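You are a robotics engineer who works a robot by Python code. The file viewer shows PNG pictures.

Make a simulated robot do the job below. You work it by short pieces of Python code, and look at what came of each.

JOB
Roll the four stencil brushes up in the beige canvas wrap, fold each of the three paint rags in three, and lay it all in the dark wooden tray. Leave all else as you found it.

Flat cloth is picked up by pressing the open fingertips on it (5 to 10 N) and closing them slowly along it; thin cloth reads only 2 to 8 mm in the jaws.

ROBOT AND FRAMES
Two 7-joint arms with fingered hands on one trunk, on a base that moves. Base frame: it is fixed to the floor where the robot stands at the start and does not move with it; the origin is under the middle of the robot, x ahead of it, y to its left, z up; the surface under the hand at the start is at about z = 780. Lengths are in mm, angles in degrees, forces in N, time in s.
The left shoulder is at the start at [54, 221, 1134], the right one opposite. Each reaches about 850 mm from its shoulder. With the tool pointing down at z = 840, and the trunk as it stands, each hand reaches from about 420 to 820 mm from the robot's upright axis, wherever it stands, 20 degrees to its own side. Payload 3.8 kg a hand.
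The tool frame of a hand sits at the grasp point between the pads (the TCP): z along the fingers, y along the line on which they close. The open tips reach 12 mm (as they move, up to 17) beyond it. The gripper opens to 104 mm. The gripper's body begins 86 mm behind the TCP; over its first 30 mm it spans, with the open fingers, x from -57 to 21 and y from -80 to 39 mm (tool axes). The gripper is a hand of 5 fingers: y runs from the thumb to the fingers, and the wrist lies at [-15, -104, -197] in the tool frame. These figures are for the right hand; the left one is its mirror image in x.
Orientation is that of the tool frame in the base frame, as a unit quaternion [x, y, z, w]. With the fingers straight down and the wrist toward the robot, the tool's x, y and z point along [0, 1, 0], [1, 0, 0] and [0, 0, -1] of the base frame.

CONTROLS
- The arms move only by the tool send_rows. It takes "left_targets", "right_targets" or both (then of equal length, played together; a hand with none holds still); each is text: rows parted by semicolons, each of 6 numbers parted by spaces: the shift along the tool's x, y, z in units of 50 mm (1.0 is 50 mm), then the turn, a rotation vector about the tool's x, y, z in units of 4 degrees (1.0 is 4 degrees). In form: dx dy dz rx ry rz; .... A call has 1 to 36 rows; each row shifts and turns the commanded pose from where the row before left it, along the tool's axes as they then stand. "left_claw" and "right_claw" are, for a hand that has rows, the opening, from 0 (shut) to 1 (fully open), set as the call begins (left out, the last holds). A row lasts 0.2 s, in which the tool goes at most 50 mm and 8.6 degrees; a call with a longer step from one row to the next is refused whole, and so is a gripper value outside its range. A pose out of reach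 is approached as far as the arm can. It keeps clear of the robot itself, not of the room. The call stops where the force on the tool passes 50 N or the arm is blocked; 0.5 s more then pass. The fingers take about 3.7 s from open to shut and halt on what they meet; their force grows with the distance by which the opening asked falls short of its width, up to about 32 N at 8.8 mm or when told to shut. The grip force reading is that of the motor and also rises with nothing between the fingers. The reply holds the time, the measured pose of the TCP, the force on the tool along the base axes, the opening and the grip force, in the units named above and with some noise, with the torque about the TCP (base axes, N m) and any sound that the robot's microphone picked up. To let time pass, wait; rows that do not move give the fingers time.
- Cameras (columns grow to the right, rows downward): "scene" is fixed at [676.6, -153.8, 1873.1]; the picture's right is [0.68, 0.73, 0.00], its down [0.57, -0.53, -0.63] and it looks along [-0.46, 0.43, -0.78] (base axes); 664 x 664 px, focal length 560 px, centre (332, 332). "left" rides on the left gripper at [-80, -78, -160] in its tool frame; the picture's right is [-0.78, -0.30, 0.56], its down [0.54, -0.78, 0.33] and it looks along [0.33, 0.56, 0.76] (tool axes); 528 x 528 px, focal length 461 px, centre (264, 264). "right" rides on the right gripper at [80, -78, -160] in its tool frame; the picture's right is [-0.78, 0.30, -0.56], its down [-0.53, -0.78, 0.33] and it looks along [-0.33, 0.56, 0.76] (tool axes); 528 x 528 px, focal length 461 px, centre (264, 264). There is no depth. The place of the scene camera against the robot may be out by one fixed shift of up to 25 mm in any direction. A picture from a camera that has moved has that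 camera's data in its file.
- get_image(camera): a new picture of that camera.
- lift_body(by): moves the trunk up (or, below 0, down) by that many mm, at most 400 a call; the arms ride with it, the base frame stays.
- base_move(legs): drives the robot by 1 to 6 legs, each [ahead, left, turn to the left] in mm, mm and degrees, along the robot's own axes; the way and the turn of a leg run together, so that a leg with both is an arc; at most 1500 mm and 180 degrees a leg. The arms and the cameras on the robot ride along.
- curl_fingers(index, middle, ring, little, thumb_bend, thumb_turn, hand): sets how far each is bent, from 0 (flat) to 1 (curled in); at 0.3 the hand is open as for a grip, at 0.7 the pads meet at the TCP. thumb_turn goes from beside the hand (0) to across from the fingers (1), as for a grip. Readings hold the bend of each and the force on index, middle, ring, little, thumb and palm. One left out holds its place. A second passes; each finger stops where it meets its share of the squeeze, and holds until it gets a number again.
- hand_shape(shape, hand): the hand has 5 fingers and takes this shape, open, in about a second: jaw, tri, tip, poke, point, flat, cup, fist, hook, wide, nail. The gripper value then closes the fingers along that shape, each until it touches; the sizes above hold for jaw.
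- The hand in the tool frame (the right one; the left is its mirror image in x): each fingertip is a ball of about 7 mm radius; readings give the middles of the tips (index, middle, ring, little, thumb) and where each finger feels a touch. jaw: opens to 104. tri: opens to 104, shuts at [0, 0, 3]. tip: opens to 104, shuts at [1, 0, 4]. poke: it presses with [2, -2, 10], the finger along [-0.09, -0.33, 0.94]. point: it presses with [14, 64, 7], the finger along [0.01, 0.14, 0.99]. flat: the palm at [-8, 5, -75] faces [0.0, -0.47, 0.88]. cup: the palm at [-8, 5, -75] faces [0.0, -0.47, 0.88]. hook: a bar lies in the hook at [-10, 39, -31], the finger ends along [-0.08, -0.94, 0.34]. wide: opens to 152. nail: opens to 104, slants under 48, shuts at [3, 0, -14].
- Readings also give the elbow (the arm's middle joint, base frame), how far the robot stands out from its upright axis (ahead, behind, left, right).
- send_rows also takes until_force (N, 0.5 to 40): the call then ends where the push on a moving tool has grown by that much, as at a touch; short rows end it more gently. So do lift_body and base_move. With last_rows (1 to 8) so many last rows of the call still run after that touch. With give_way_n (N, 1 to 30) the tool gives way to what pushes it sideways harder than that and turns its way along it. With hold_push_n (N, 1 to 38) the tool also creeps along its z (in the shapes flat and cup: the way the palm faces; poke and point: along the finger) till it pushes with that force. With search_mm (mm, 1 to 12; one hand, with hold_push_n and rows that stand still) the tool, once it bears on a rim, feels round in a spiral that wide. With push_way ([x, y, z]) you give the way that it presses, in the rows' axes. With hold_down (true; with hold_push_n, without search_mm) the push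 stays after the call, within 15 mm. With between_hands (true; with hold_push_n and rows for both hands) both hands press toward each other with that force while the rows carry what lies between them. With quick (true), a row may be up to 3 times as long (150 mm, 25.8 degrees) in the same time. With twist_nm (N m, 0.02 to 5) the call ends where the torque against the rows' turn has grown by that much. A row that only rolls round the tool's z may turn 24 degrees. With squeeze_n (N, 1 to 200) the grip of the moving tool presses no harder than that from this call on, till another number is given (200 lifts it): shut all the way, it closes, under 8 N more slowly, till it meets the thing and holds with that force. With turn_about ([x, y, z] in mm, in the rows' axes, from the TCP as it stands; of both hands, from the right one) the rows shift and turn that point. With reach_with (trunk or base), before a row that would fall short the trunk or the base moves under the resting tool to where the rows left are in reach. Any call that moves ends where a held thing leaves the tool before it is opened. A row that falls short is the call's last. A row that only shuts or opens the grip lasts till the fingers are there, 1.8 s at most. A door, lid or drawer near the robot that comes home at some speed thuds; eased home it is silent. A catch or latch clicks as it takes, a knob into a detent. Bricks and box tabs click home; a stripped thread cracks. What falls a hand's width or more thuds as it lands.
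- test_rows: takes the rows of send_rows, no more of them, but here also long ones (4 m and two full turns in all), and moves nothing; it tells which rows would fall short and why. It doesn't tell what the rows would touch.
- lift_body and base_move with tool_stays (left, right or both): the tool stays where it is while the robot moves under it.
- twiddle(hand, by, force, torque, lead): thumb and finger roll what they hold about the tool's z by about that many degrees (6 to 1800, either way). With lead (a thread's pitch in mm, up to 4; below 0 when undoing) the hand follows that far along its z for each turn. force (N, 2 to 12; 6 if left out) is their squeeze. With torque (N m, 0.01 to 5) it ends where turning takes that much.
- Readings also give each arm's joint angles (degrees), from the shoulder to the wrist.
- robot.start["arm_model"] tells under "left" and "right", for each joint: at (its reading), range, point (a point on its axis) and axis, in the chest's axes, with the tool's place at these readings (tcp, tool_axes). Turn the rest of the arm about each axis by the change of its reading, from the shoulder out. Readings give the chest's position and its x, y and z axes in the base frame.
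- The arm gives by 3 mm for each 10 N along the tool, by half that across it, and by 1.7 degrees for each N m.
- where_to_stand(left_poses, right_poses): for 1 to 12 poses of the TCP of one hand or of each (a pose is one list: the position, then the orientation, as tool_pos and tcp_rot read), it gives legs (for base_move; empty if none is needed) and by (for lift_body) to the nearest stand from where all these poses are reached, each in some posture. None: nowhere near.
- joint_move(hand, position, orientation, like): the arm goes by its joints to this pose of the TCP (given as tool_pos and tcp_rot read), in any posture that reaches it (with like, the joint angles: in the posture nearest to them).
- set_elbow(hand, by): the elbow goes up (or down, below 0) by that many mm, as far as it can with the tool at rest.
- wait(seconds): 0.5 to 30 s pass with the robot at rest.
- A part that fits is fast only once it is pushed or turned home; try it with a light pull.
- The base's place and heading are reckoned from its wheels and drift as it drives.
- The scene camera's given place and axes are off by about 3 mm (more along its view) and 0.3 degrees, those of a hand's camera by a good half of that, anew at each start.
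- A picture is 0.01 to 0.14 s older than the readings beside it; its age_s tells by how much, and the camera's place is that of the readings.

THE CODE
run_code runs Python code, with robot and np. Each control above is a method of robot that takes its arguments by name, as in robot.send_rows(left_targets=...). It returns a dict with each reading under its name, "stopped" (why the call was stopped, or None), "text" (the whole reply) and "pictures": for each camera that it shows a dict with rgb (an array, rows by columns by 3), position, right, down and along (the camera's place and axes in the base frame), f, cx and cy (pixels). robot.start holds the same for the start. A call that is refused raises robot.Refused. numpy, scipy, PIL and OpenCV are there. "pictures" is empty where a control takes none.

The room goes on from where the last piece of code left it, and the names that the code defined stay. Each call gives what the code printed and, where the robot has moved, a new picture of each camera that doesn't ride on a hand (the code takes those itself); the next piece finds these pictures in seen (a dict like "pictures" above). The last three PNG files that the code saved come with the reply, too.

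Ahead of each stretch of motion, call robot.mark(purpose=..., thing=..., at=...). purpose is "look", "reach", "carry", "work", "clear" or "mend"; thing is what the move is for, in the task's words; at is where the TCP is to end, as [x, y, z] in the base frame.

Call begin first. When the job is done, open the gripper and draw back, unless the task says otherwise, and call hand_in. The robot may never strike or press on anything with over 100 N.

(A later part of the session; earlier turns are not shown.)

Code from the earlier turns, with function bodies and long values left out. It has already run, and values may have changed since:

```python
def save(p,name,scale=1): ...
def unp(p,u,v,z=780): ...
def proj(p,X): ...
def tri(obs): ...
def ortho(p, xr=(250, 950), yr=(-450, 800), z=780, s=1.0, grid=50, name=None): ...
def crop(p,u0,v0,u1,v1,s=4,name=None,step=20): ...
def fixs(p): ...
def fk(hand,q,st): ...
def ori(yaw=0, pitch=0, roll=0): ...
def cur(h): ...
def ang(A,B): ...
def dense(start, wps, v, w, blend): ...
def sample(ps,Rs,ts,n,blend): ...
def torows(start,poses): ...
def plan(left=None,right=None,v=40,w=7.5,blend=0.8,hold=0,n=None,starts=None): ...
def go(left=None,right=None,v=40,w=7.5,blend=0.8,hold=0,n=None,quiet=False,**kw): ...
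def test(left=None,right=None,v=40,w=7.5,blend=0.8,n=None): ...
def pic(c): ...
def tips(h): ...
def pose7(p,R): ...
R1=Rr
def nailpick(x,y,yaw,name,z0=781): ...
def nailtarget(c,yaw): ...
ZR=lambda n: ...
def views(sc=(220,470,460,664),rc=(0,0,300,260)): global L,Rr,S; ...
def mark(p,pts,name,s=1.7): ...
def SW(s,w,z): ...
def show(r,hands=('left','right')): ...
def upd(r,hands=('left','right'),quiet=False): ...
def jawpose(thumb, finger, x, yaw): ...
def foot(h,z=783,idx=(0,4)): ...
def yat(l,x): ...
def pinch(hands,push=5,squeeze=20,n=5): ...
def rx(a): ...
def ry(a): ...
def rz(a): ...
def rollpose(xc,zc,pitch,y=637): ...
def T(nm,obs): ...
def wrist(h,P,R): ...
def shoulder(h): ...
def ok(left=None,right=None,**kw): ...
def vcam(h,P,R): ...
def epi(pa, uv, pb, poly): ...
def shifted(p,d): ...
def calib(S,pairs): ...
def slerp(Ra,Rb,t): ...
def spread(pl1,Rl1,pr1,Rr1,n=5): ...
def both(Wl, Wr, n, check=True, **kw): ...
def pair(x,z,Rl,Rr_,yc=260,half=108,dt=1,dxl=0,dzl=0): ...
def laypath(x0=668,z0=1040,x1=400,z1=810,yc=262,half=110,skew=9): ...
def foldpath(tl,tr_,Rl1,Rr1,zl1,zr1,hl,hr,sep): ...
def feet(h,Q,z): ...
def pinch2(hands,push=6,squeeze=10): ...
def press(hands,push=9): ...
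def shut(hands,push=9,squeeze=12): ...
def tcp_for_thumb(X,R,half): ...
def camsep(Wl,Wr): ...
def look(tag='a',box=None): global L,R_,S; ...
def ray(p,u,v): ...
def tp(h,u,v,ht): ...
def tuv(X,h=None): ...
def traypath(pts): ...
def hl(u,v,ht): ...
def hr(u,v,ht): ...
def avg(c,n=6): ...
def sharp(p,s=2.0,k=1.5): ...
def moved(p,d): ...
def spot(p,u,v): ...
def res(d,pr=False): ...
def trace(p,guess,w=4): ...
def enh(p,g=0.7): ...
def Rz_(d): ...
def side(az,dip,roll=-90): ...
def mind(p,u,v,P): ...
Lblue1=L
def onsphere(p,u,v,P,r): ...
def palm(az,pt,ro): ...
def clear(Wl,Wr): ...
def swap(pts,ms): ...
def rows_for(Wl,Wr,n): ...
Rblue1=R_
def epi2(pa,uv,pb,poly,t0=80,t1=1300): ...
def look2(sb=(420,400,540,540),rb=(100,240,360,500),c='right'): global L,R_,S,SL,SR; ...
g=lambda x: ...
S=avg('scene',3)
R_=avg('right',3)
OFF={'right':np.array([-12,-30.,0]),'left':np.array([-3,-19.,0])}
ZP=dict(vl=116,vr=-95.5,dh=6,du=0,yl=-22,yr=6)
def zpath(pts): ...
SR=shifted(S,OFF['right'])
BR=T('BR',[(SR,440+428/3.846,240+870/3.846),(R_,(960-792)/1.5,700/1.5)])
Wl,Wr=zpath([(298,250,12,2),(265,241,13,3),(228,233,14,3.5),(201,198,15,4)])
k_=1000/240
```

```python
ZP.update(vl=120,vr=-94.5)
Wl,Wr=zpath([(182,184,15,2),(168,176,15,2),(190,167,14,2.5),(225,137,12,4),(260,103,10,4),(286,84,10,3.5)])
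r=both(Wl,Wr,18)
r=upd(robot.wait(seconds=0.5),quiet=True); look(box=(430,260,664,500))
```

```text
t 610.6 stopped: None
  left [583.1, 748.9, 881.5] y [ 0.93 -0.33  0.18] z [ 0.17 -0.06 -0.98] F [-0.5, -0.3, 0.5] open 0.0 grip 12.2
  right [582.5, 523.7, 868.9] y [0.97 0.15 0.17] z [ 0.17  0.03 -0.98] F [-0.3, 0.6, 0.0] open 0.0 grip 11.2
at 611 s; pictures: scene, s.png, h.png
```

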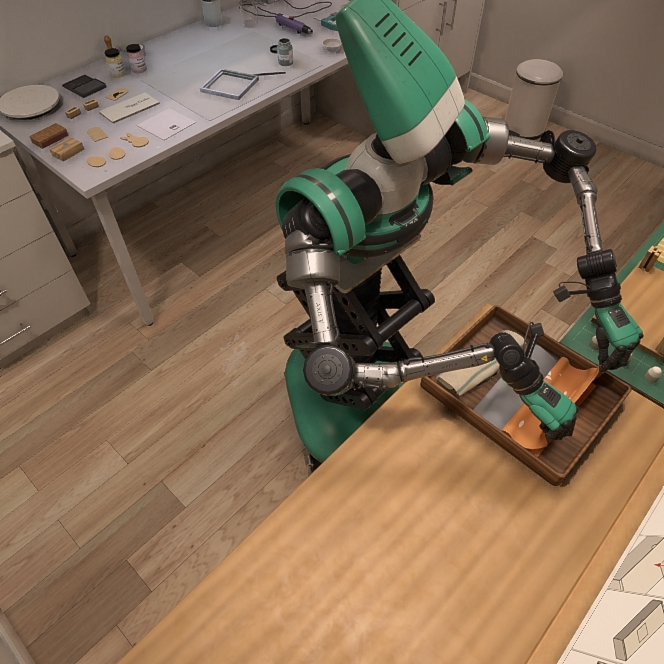

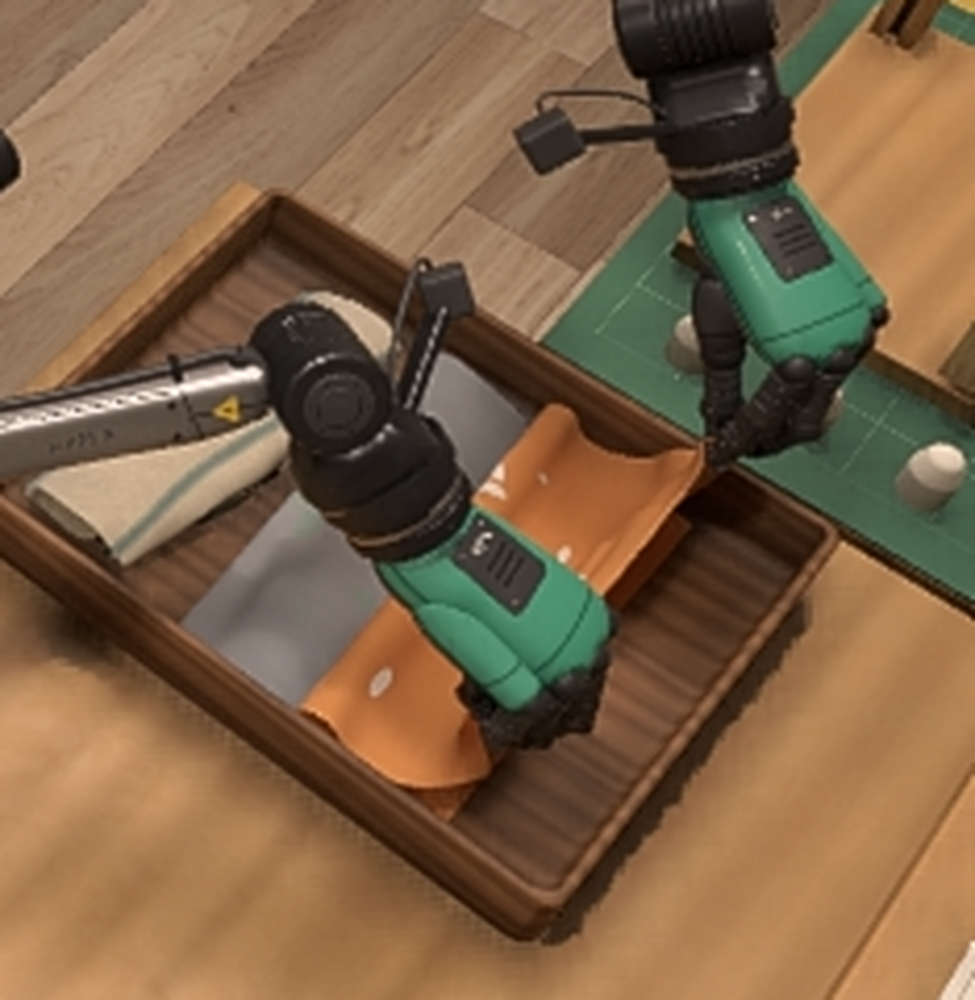

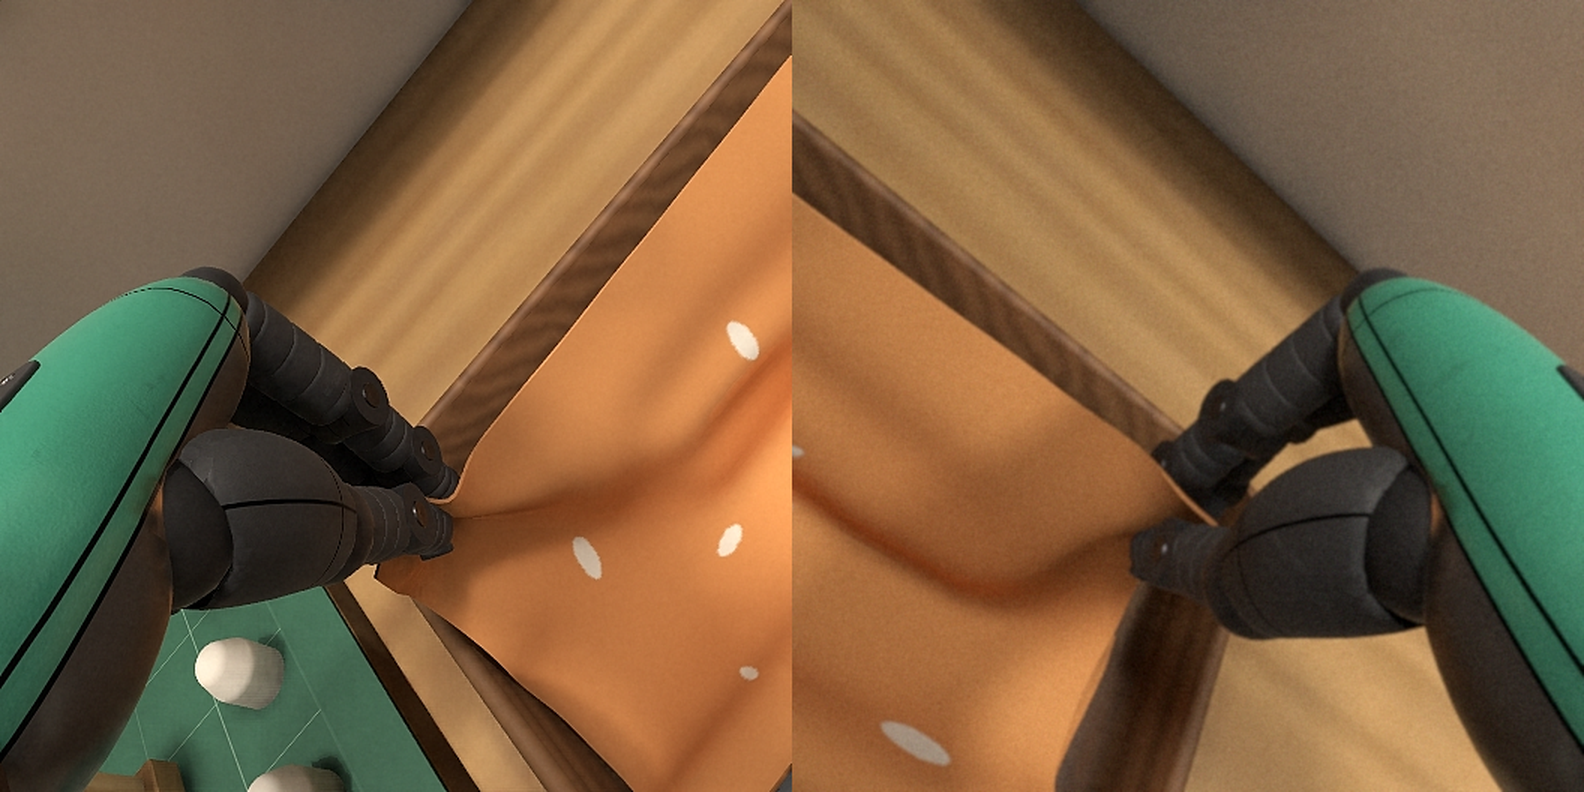

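```python
def sc(uv,z): return tuv(unp(S,430+uv[0]/k_,260+uv[1]/k_,z))
print('edge',[sc(uv,792) for uv in [(452,820),(620,607),(690,525)]])
for z in (805,815): print('crease',z,[sc(uv,z) for uv in [(302,707),(385,600),(480,483),(548,405)]])
print('L',hl(785,785,20))
crop(enh(sharp(S,1.0,0.8),0.85),490,345,610,470,s=8,name='/tmp/c1.png',step=0)
```

```text
edge [array([ 290.1, -122.4,    2. ]), array([287.9,  50.9,   2. ]), array([289.1, 126. ,   2. ])]
crease 805 [array([ 201.4, -129.2,   15. ]), array([196.8, -43.5,  15. ]), array([193. ,  58.8,  15. ]), array([192.3, 133.2,  15. ])]
crease 815 [array([ 202.8, -135.6,   25. ]), array([198.3, -50.6,  25. ]), array([194.6,  50.6,  25. ]), array([193.8, 124.4,  25. ])]
L [199.8 105.   20. ]
at 611 s; pictures: c1.png
```

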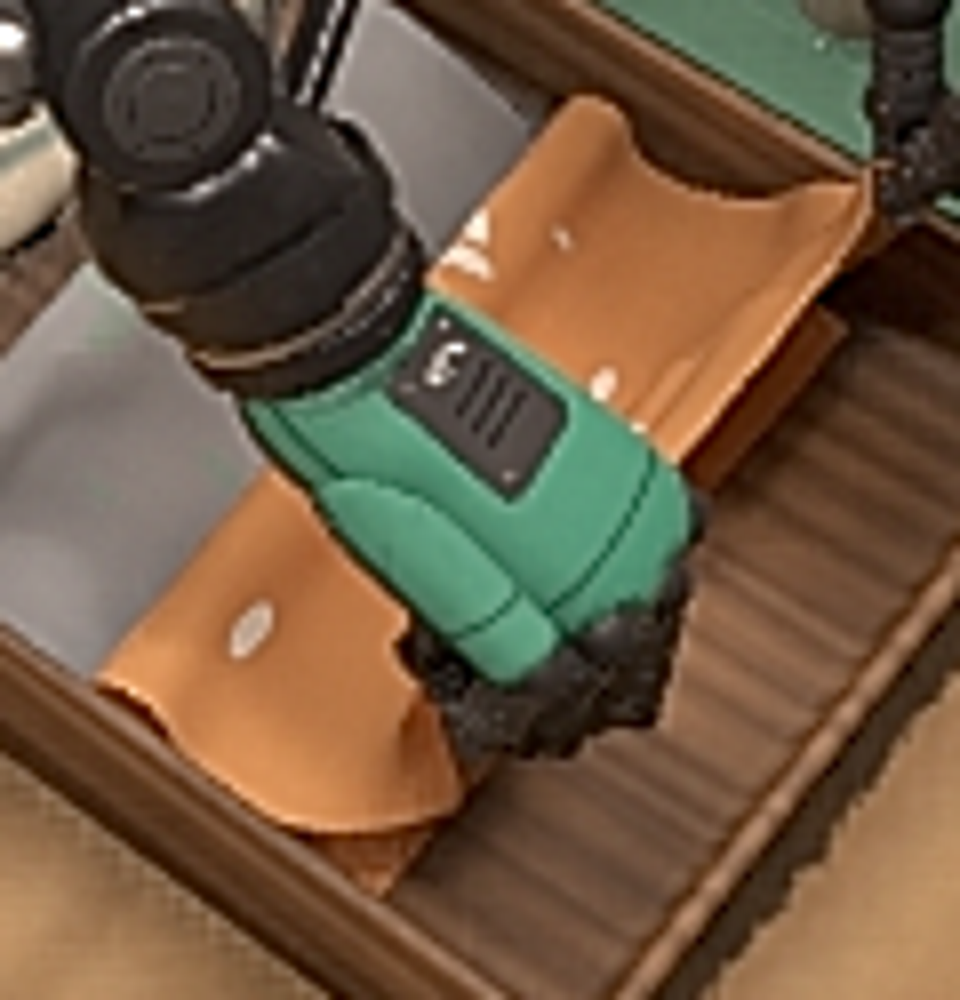

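```python
Wl,Wr=zpath([(268,79,13,2),(243,60,17,3)])
ZP.update(dh=1,du=-5); a_,b_=zpath([(224,47,20,2.5),(212,40,22,2)]); Wl+=a_; Wr+=b_
r=both(Wl,Wr,10)
r=upd(robot.wait(seconds=0.5),quiet=True); look(box=(430,260,664,500))
```

```text
t 613.9 stopped: None
  left [504.2, 745.4, 834.3] y [ 0.88 -0.31  0.37] z [ 0.35 -0.12 -0.93] F [-0.7, 0.0, 0.5] open 0.0 grip 11.9
  right [513.6, 521.3, 829.5] y [0.92 0.14 0.37] z [ 0.37  0.05 -0.93] F [-0.4, 0.3, 0.3] open 0.0 grip 12.1
at 614 s; pictures: scene, s.png, h.png
```

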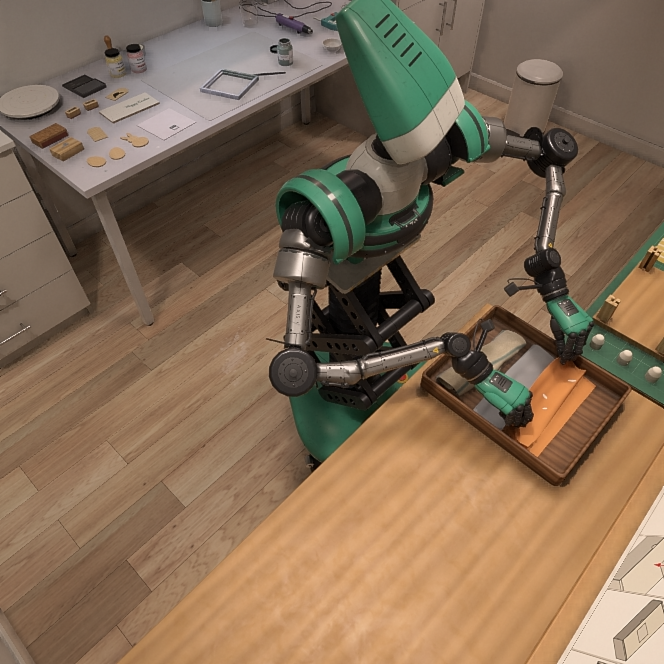

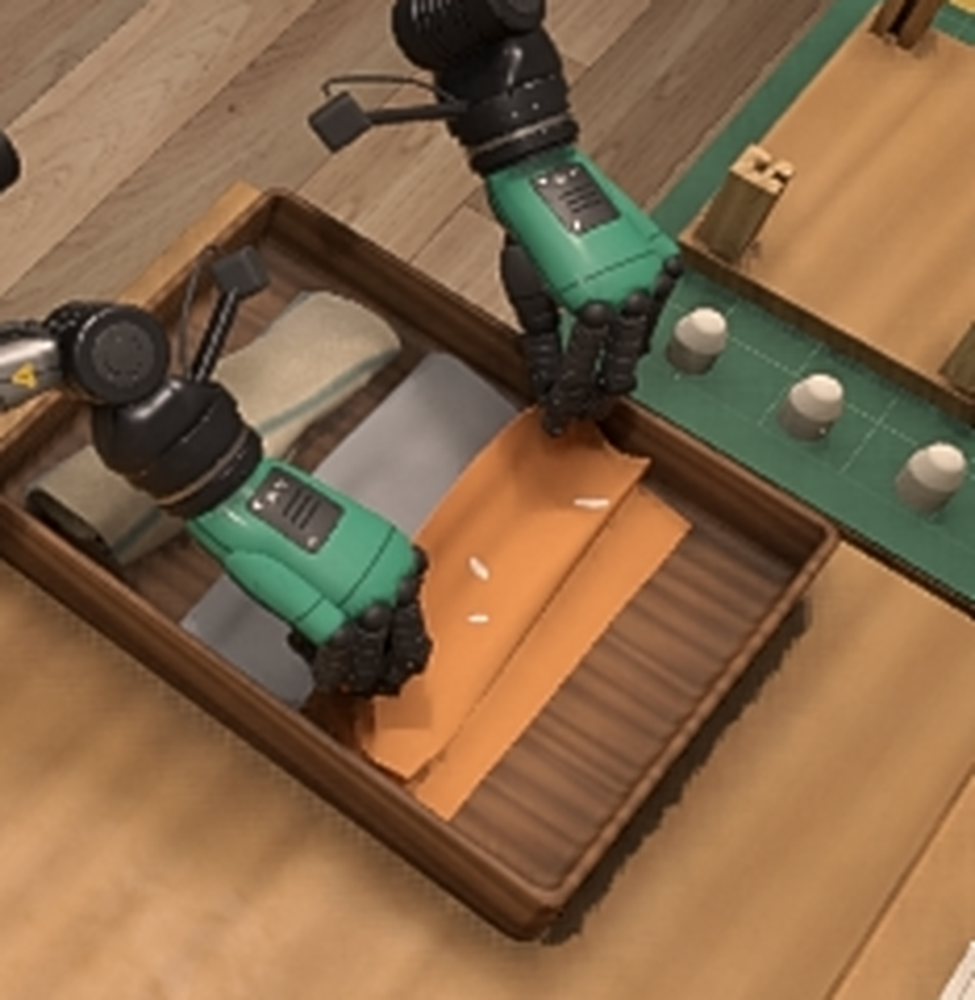

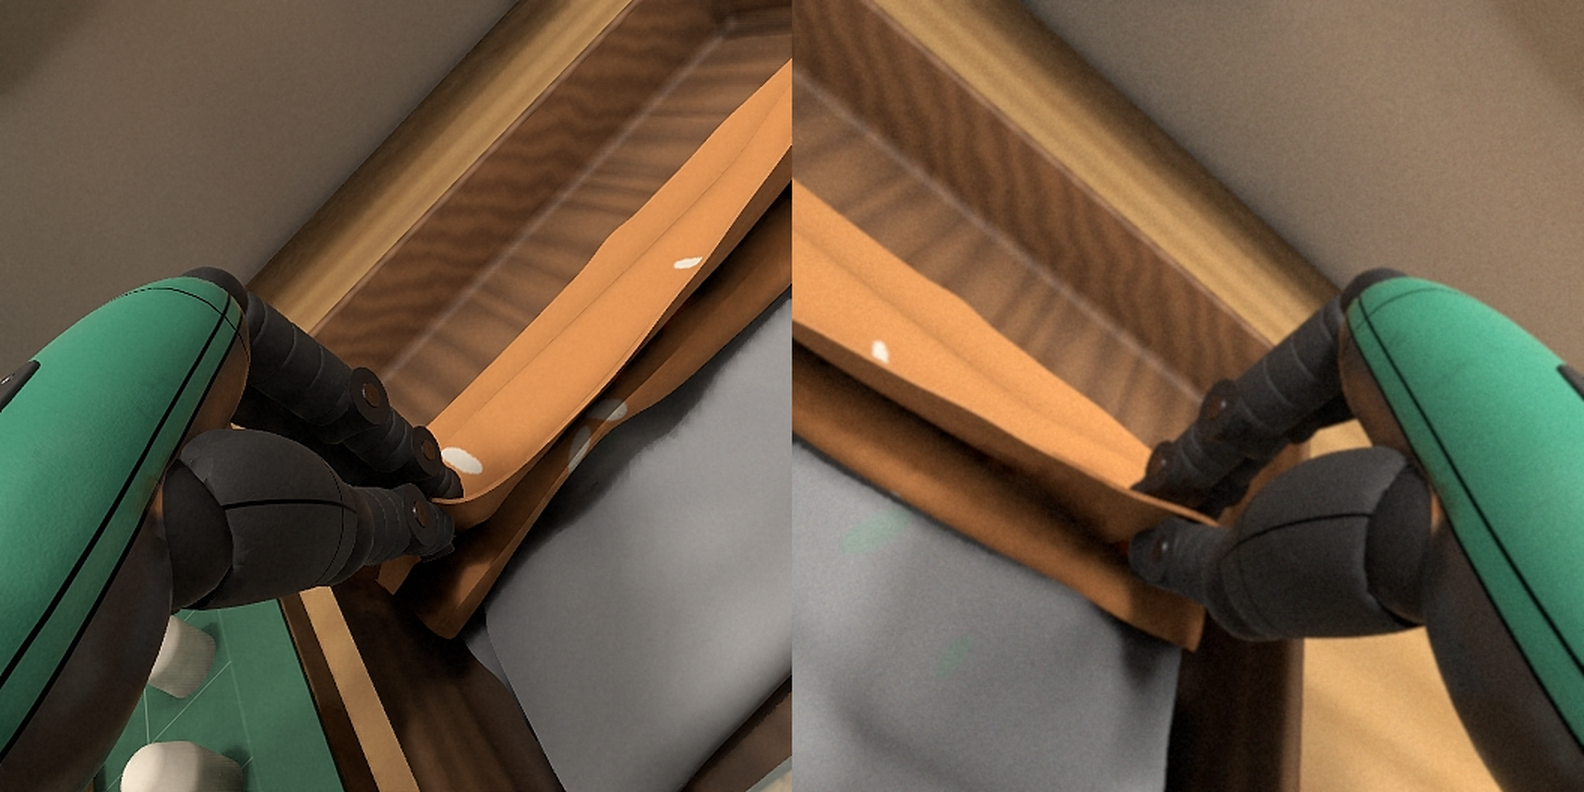

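```python
print('edge',[sc(uv,792) for uv in [(447,820),(560,665),(692,527)]])
for z in (798,806): print('crease2',z,[sc(uv,z) for uv in [(412,778),(480,700),(560,590),(650,462)]])
print('c2 hand L',hl(480,410,10),hl(620,270,10),hl(790,110,10),'R',hr(1100,445,10),hr(950,345,10),hr(800,235,10))
print('edge hand L',hl(440,415,2),hl(610,238,2),hl(790,60,2),'R',hr(1140,445,2),hr(955,295,2),hr(795,182,2))
for ht in (12,18): print('c1 hand L',hl(455,637,ht),hl(610,435,ht),hl(790,290,ht),'R',hr(1195,650,ht),hr(1000,555,ht),hr(795,430,ht))
print('top edge L',hl(520,478,45),hl(660,320,40),hl(790,150,40),'R',hr(1100,480,50),hr(950,405,42),hr(795,330,40))
crop(enh(sharp(S,1.0,0.8),0.85),490,345,610,470,s=8,name='/tmp/c1.png',step=0)
```

```text
edge [array([ 288.3, -124.2,    2. ]), array([283.1,  -3.9,   2. ]), array([290.5, 125.5,   2. ])]
crease2 798 [array([ 263.4, -120.1,    8. ]), array([264.4, -56.2,   8. ]), array([259.8,  33.1,   8. ]), array([252.7, 144. ,   8. ])]
crease2 806 [array([ 264.1, -125.2,   16. ]), array([265.1, -61.8,  16. ]), array([260.5,  26.8,  16. ]), array([253.5, 136.9,  16. ])]
c2 hand L [265.   80.3  10. ] [263.3   7.7  10. ] [257.  -73.3  10. ] R [260.9 -74.   10. ] [257.  -15.2  10. ] [257.3  37.7  10. ]
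edge hand L [293.7  91.7   2. ] [294.7  -9.4   2. ] [ 290.9 -110.     2. ] R [285.1 -91.3   2. ] [290.9  -4.3   2. ] [287.7  57.1   2. ]
c1 hand L [194.9 134.6  12. ] [206.7  61.5  12. ] [196.1  -1.4  12. ] R [ 207.3 -125.4   12. ] [197.6 -60.   12. ] [195.5  -2.2  12. ]
c1 hand L [189.3 133.   18. ] [200.6  62.8  18. ] [190.5   2.4  18. ] R [ 202.  -121.3   18. ] [192.7 -58.6  18. ] [190.7  -3.2  18. ]
top edge L [185.  90.  45.] [194.4  35.   40. ] [204.7 -25.3  40. ] R [200.8 -64.6  50. ] [200.8 -26.6  42. ] [194.6   7.9  40. ]
at 614 s; pictures: c1.png
```

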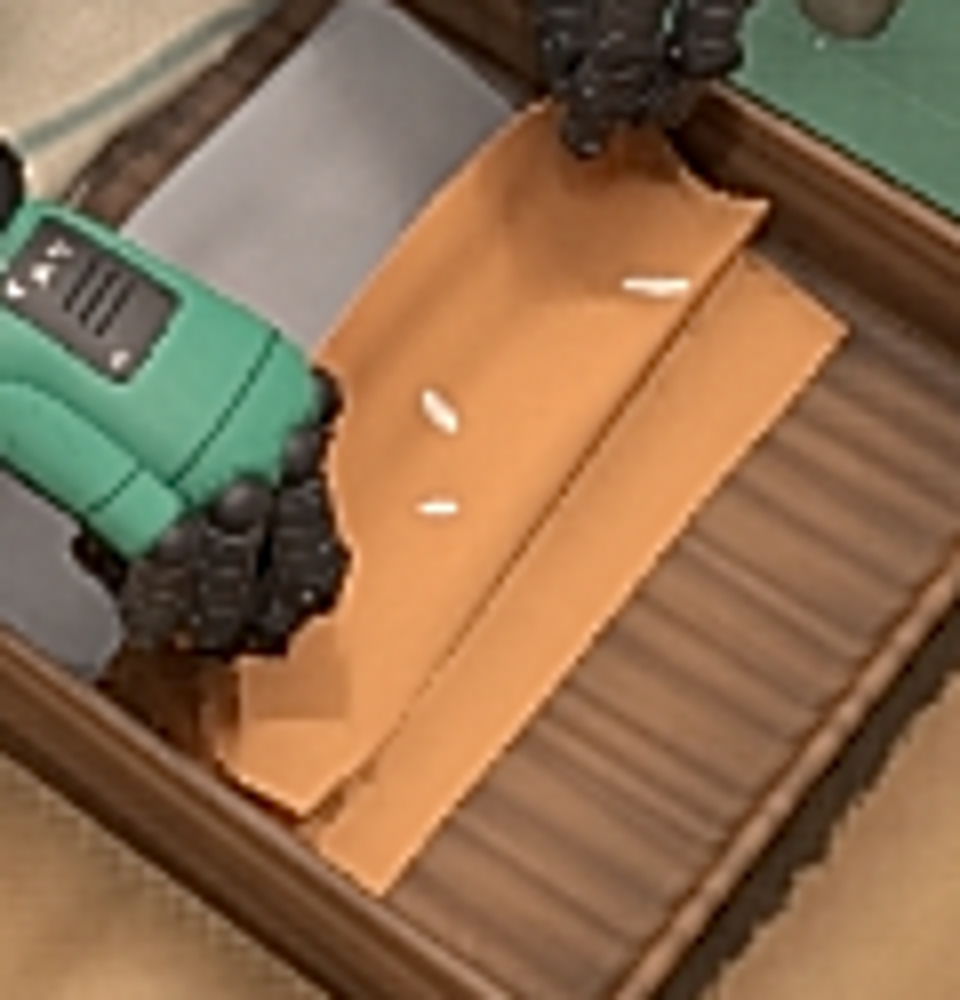

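```python
ZP.update(dh=3,du=-2); Wl,Wr=zpath([(232,56,18,2.5)]); ZP.update(dh=4,du=0); a_,b_=zpath([(275,76,13,4),(308,76,10,3.5),(322,70,10,2)]); Wl+=a_; Wr+=b_
robot.mark(purpose='mend',thing='uneven fold of the orange paint rag',at=Wr[-1][0].round().tolist())
r=both(Wl,Wr,13)
r=upd(robot.wait(seconds=0.5),quiet=True); look(box=(430,260,664,500))
```

```text
t 617.7 stopped: None
  left [618.9, 750.5, 866.2] y [ 0.93 -0.33  0.18] z [ 0.17 -0.06 -0.98] F [-0.7, -0.2, 0.8] open 0.0 grip 12.0
  right [619.8, 524.7, 855.8] y [0.97 0.14 0.18] z [ 0.17  0.03 -0.98] F [-0.5, 0.6, 0.1] open 0.0 grip 12.4
at 618 s; pictures: scene, s.png, h.png
```

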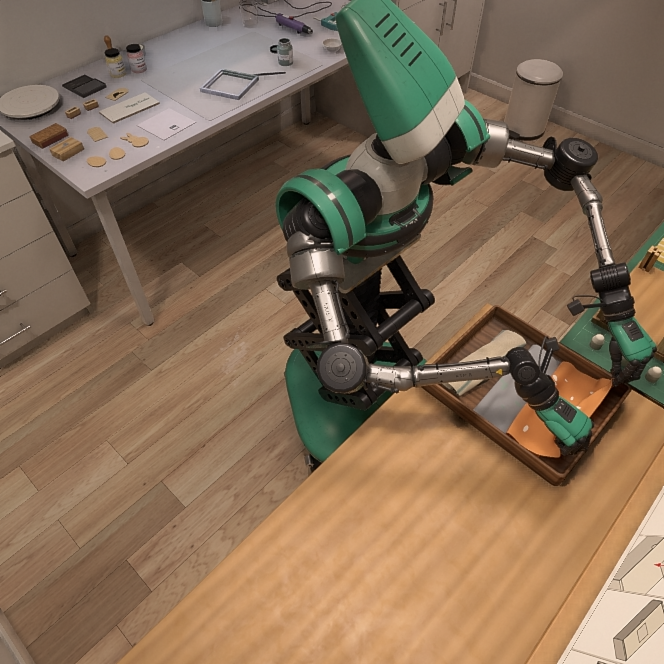

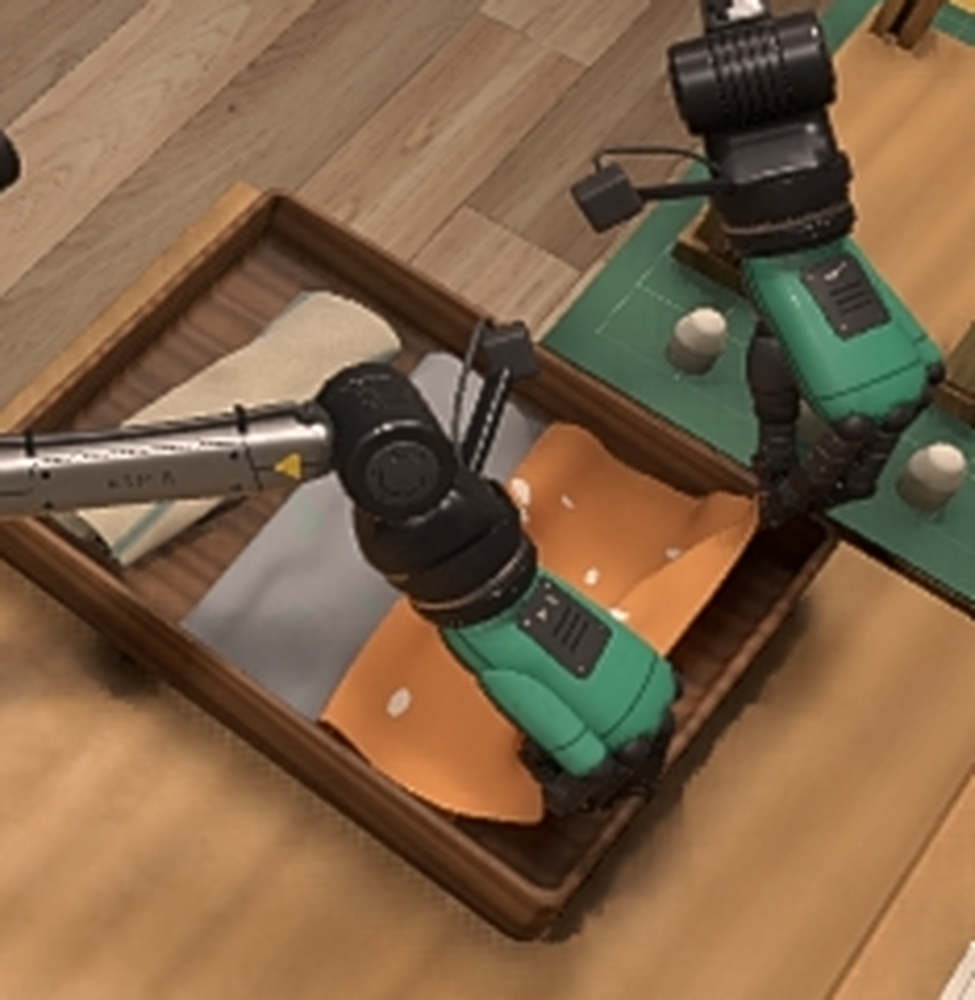

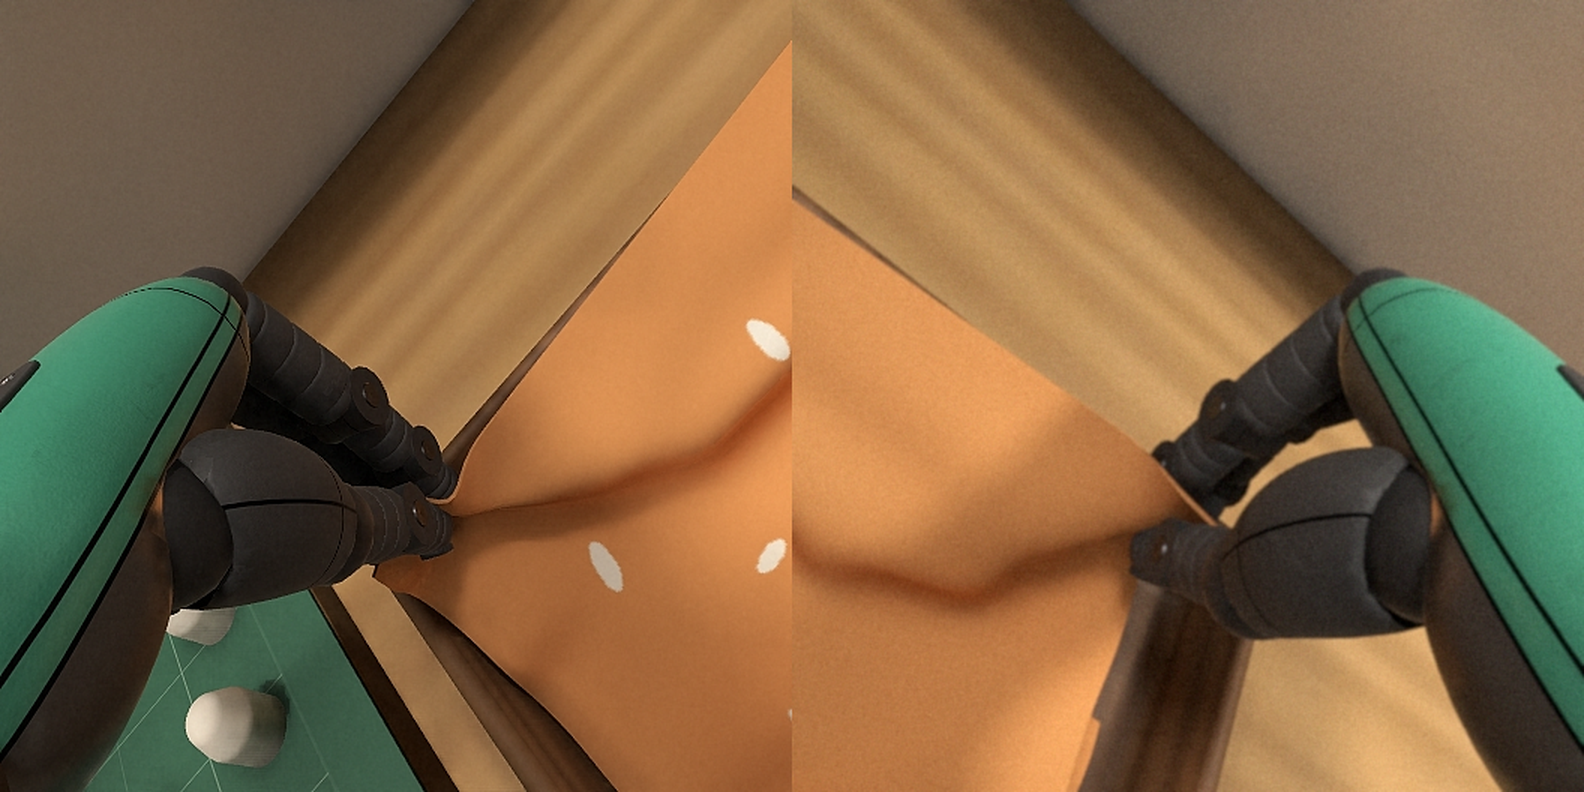

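```python
print('c1',[sc(uv,806) for uv in [(320,720),(400,602),(510,480),(550,428)]])
print('bottom corner R',hr(1101,720,2))
```

```text
c1 [array([ 212.4, -129.8,   16. ]), array([203.3, -39.7,  16. ]), array([204. ,  71.4,  16. ]), array([201.6, 118.7,  16. ])]
bottom corner R [ 292.4 -124.2    2. ]
at 618 s; pictures: none, as the robot has not moved
```

```python
Wl,Wr=zpath([(300,70,13,2.2),(273,58,17,3)])
ZP.update(dh=1,du=-5); a_,b_=zpath([(252,46,20,2.5),(240,38,22,2)]); Wl+=a_; Wr+=b_
robot.mark(purpose='work',thing='fold the orange paint rag in three in the tray',at=Wr[-1][0].round().tolist())
r=both(Wl,Wr,10)
r=upd(robot.wait(seconds=0.5),quiet=True); look(box=(430,260,664,500))
```

```text
t 620.8 stopped: None
  left [532.1, 747.2, 833.1] y [ 0.88 -0.31  0.37] z [ 0.35 -0.13 -0.93] F [-0.4, -0.4, 0.7] open 0.0 grip 12.1
  right [542.0, 521.5, 827.6] y [0.92 0.14 0.37] z [ 0.37  0.05 -0.93] F [-0.2, 0.8, 0.2] open 0.0 grip 12.0
at 621 s; pictures: scene, s.png, h.png
```

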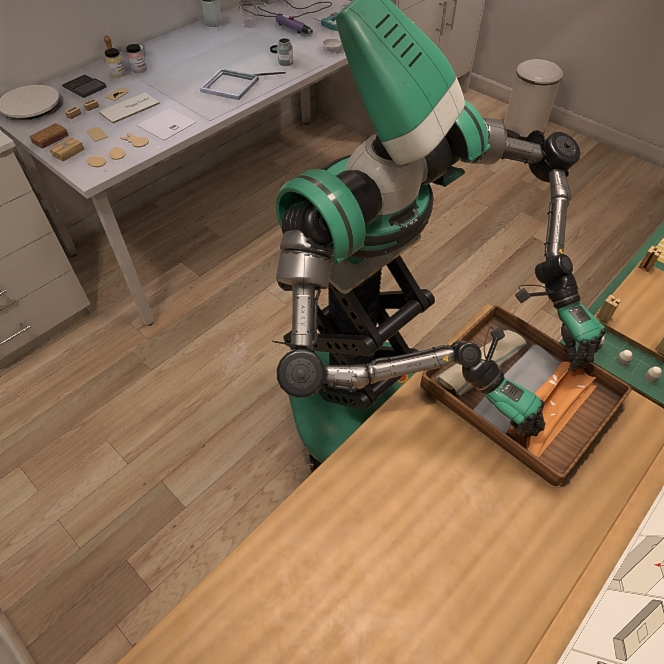

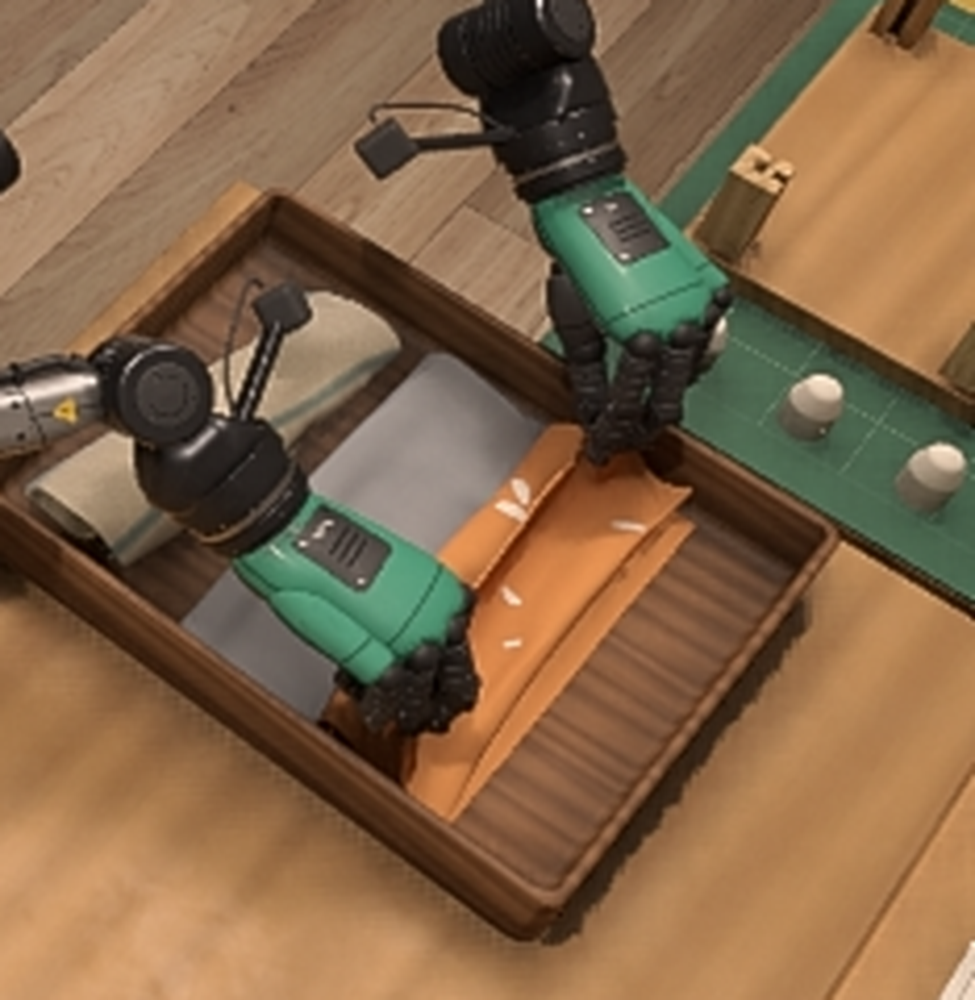

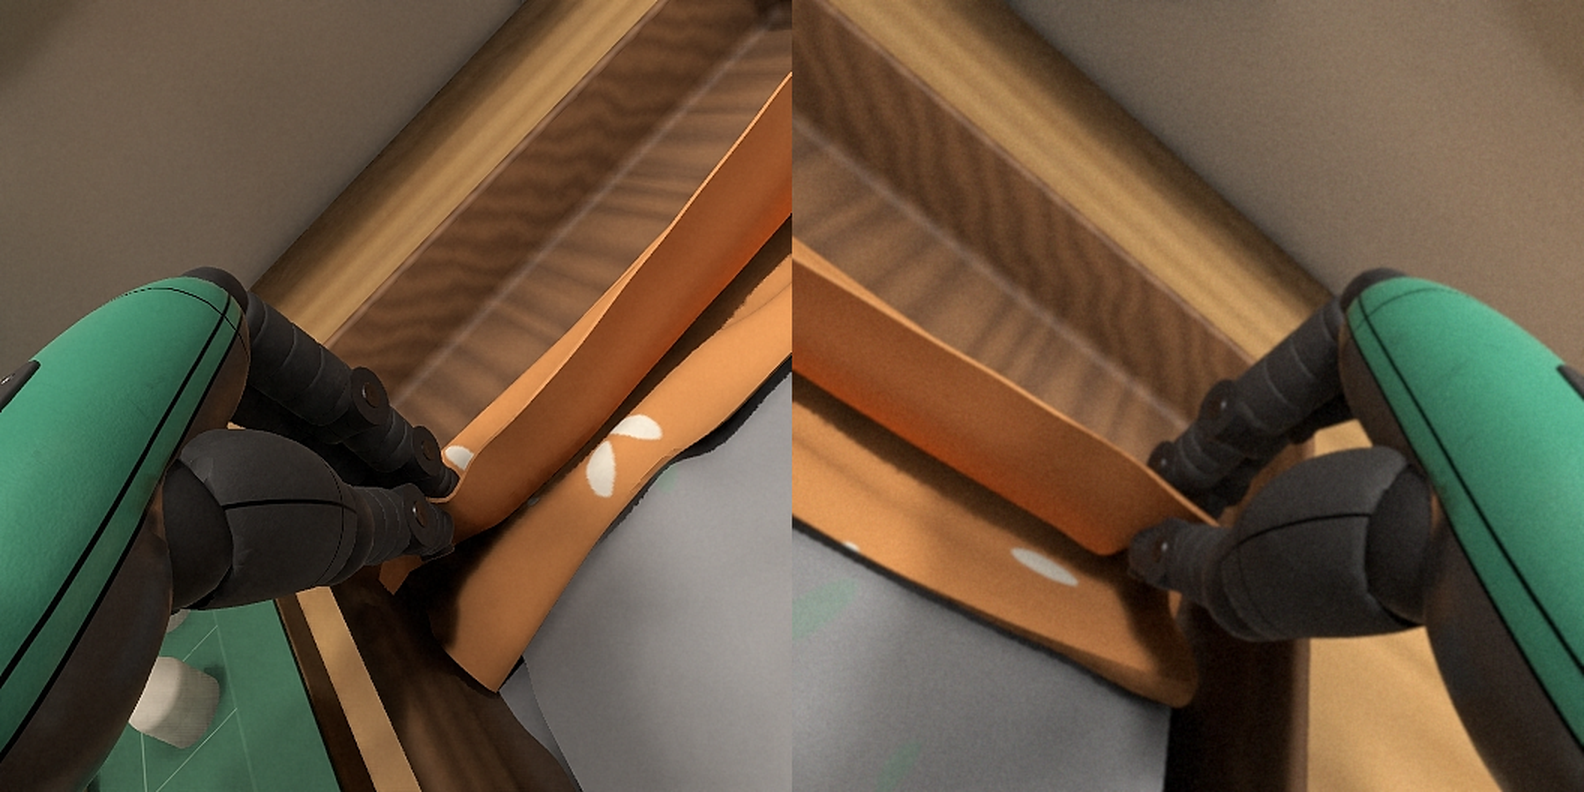

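```python
ZP.update(dh=0,du=-5,yl=-16)
Wl,Wr=zpath([(231,40,36,1)]); r=both(Wl,Wr,3)
robot.mark(purpose='clear',thing='orange paint rag',at=tp('right',190,ZP['vr'],130).round().tolist())
r=upd(robot.send_rows(left_targets=ZR(3),right_targets=ZR(3),left_claw=0.17,right_claw=0.17))
Wl,Wr=zpath([(212,43,35,2),(192,48,33,2),(182,72,30,2),(190,135,22,4)]); r=both(Wl,Wr,10)
r=upd(robot.wait(seconds=0.5),quiet=True); look(box=(430,260,664,500))
```

```text
t 622.6 stopped: None
  left [522.7, 746.6, 832.8] y [ 0.79 -0.19  0.59] z [ 0.57 -0.14 -0.81] F [-0.8, 0.1, 0.3] open 0.0 grip 12.0
  right [532.9, 521.4, 829.9] y [0.8  0.12 0.59] z [ 0.58  0.09 -0.81] F [0.1, 0.6, 0.2] open 0.0 grip 12.1
t 624.1 stopped: None
  left [522.8, 746.5, 832.4] y [ 0.79 -0.19  0.59] z [ 0.57 -0.14 -0.81] F [-0.67, 0.06, 0.27] open 19.2 grip 0.1
  right [533.0, 521.3, 829.8] y [0.8  0.12 0.59] z [ 0.58  0.09 -0.81] F [0.03, 0.45, 0.23] open 18.4 grip 0.1
t 626.5 stopped: None
  left [481.1, 744.0, 927.6] y [ 0.9  -0.22  0.38] z [ 0.37 -0.08 -0.93] F [-0.5, 0.0, 0.3] open 19.2 grip 0.0
  right [493.0, 520.1, 925.3] y [0.92 0.14 0.37] z [ 0.37  0.06 -0.93] F [-0.1, 0.4, 0.1] open 18.4 grip 0.0
at 627 s; pictures: scene, s.png, h.png
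```

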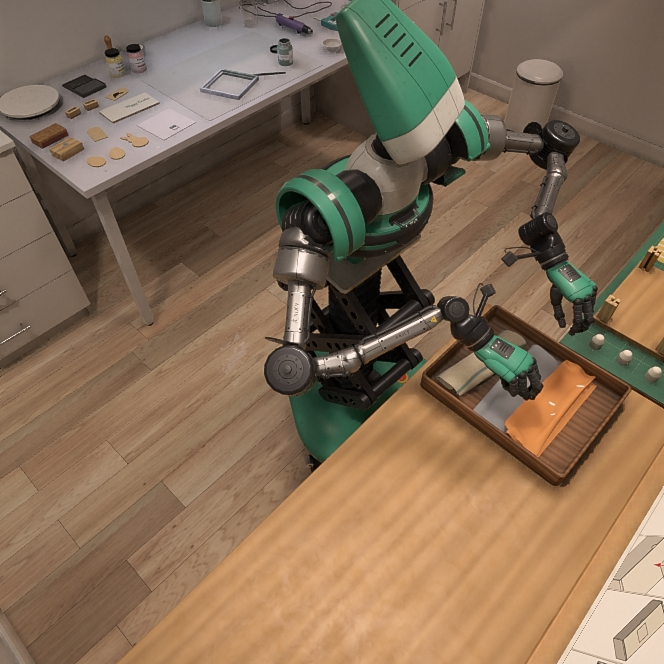

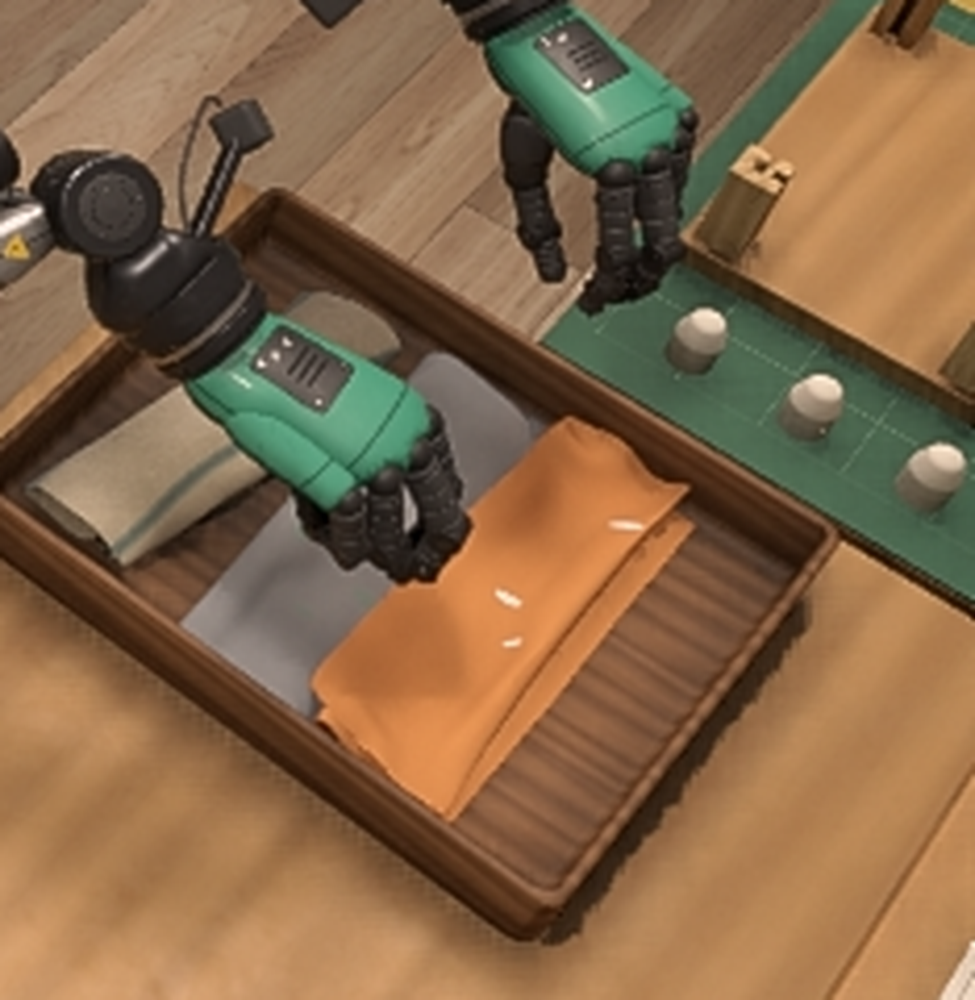

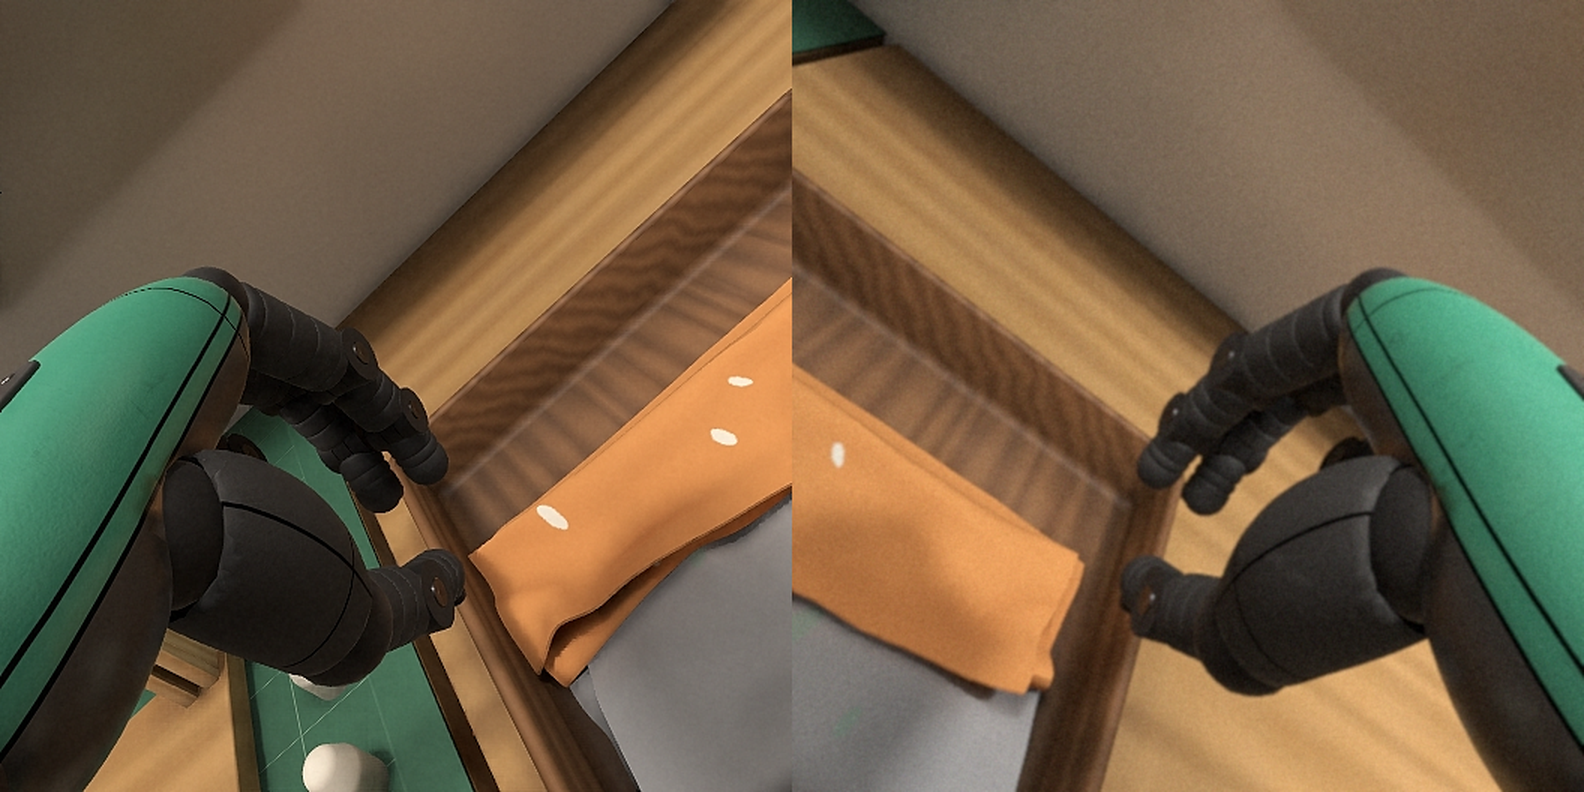

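```python
crop(enh(Lblue1,0.65),80,35,215,165,s=7,name='/tmp/c1.png',step=10)
crop(enh(sharp(R1),0.65),130,20,295,180,s=6,name='/tmp/c2.png',step=10)
crop(enh(sharp(Rblue1),0.65),310,55,455,165,s=7,name='/tmp/c3.png',step=10)
print(Lblue1['position'],R1['position'],Rblue1['position'])
```

```text
[ 605.1  461.6 1084.9] [ 462.8  -89.6 1158.9] [ 354.1  116.4 1071.5]
at 627 s; pictures: c1.png, c2.png, c3.png
```

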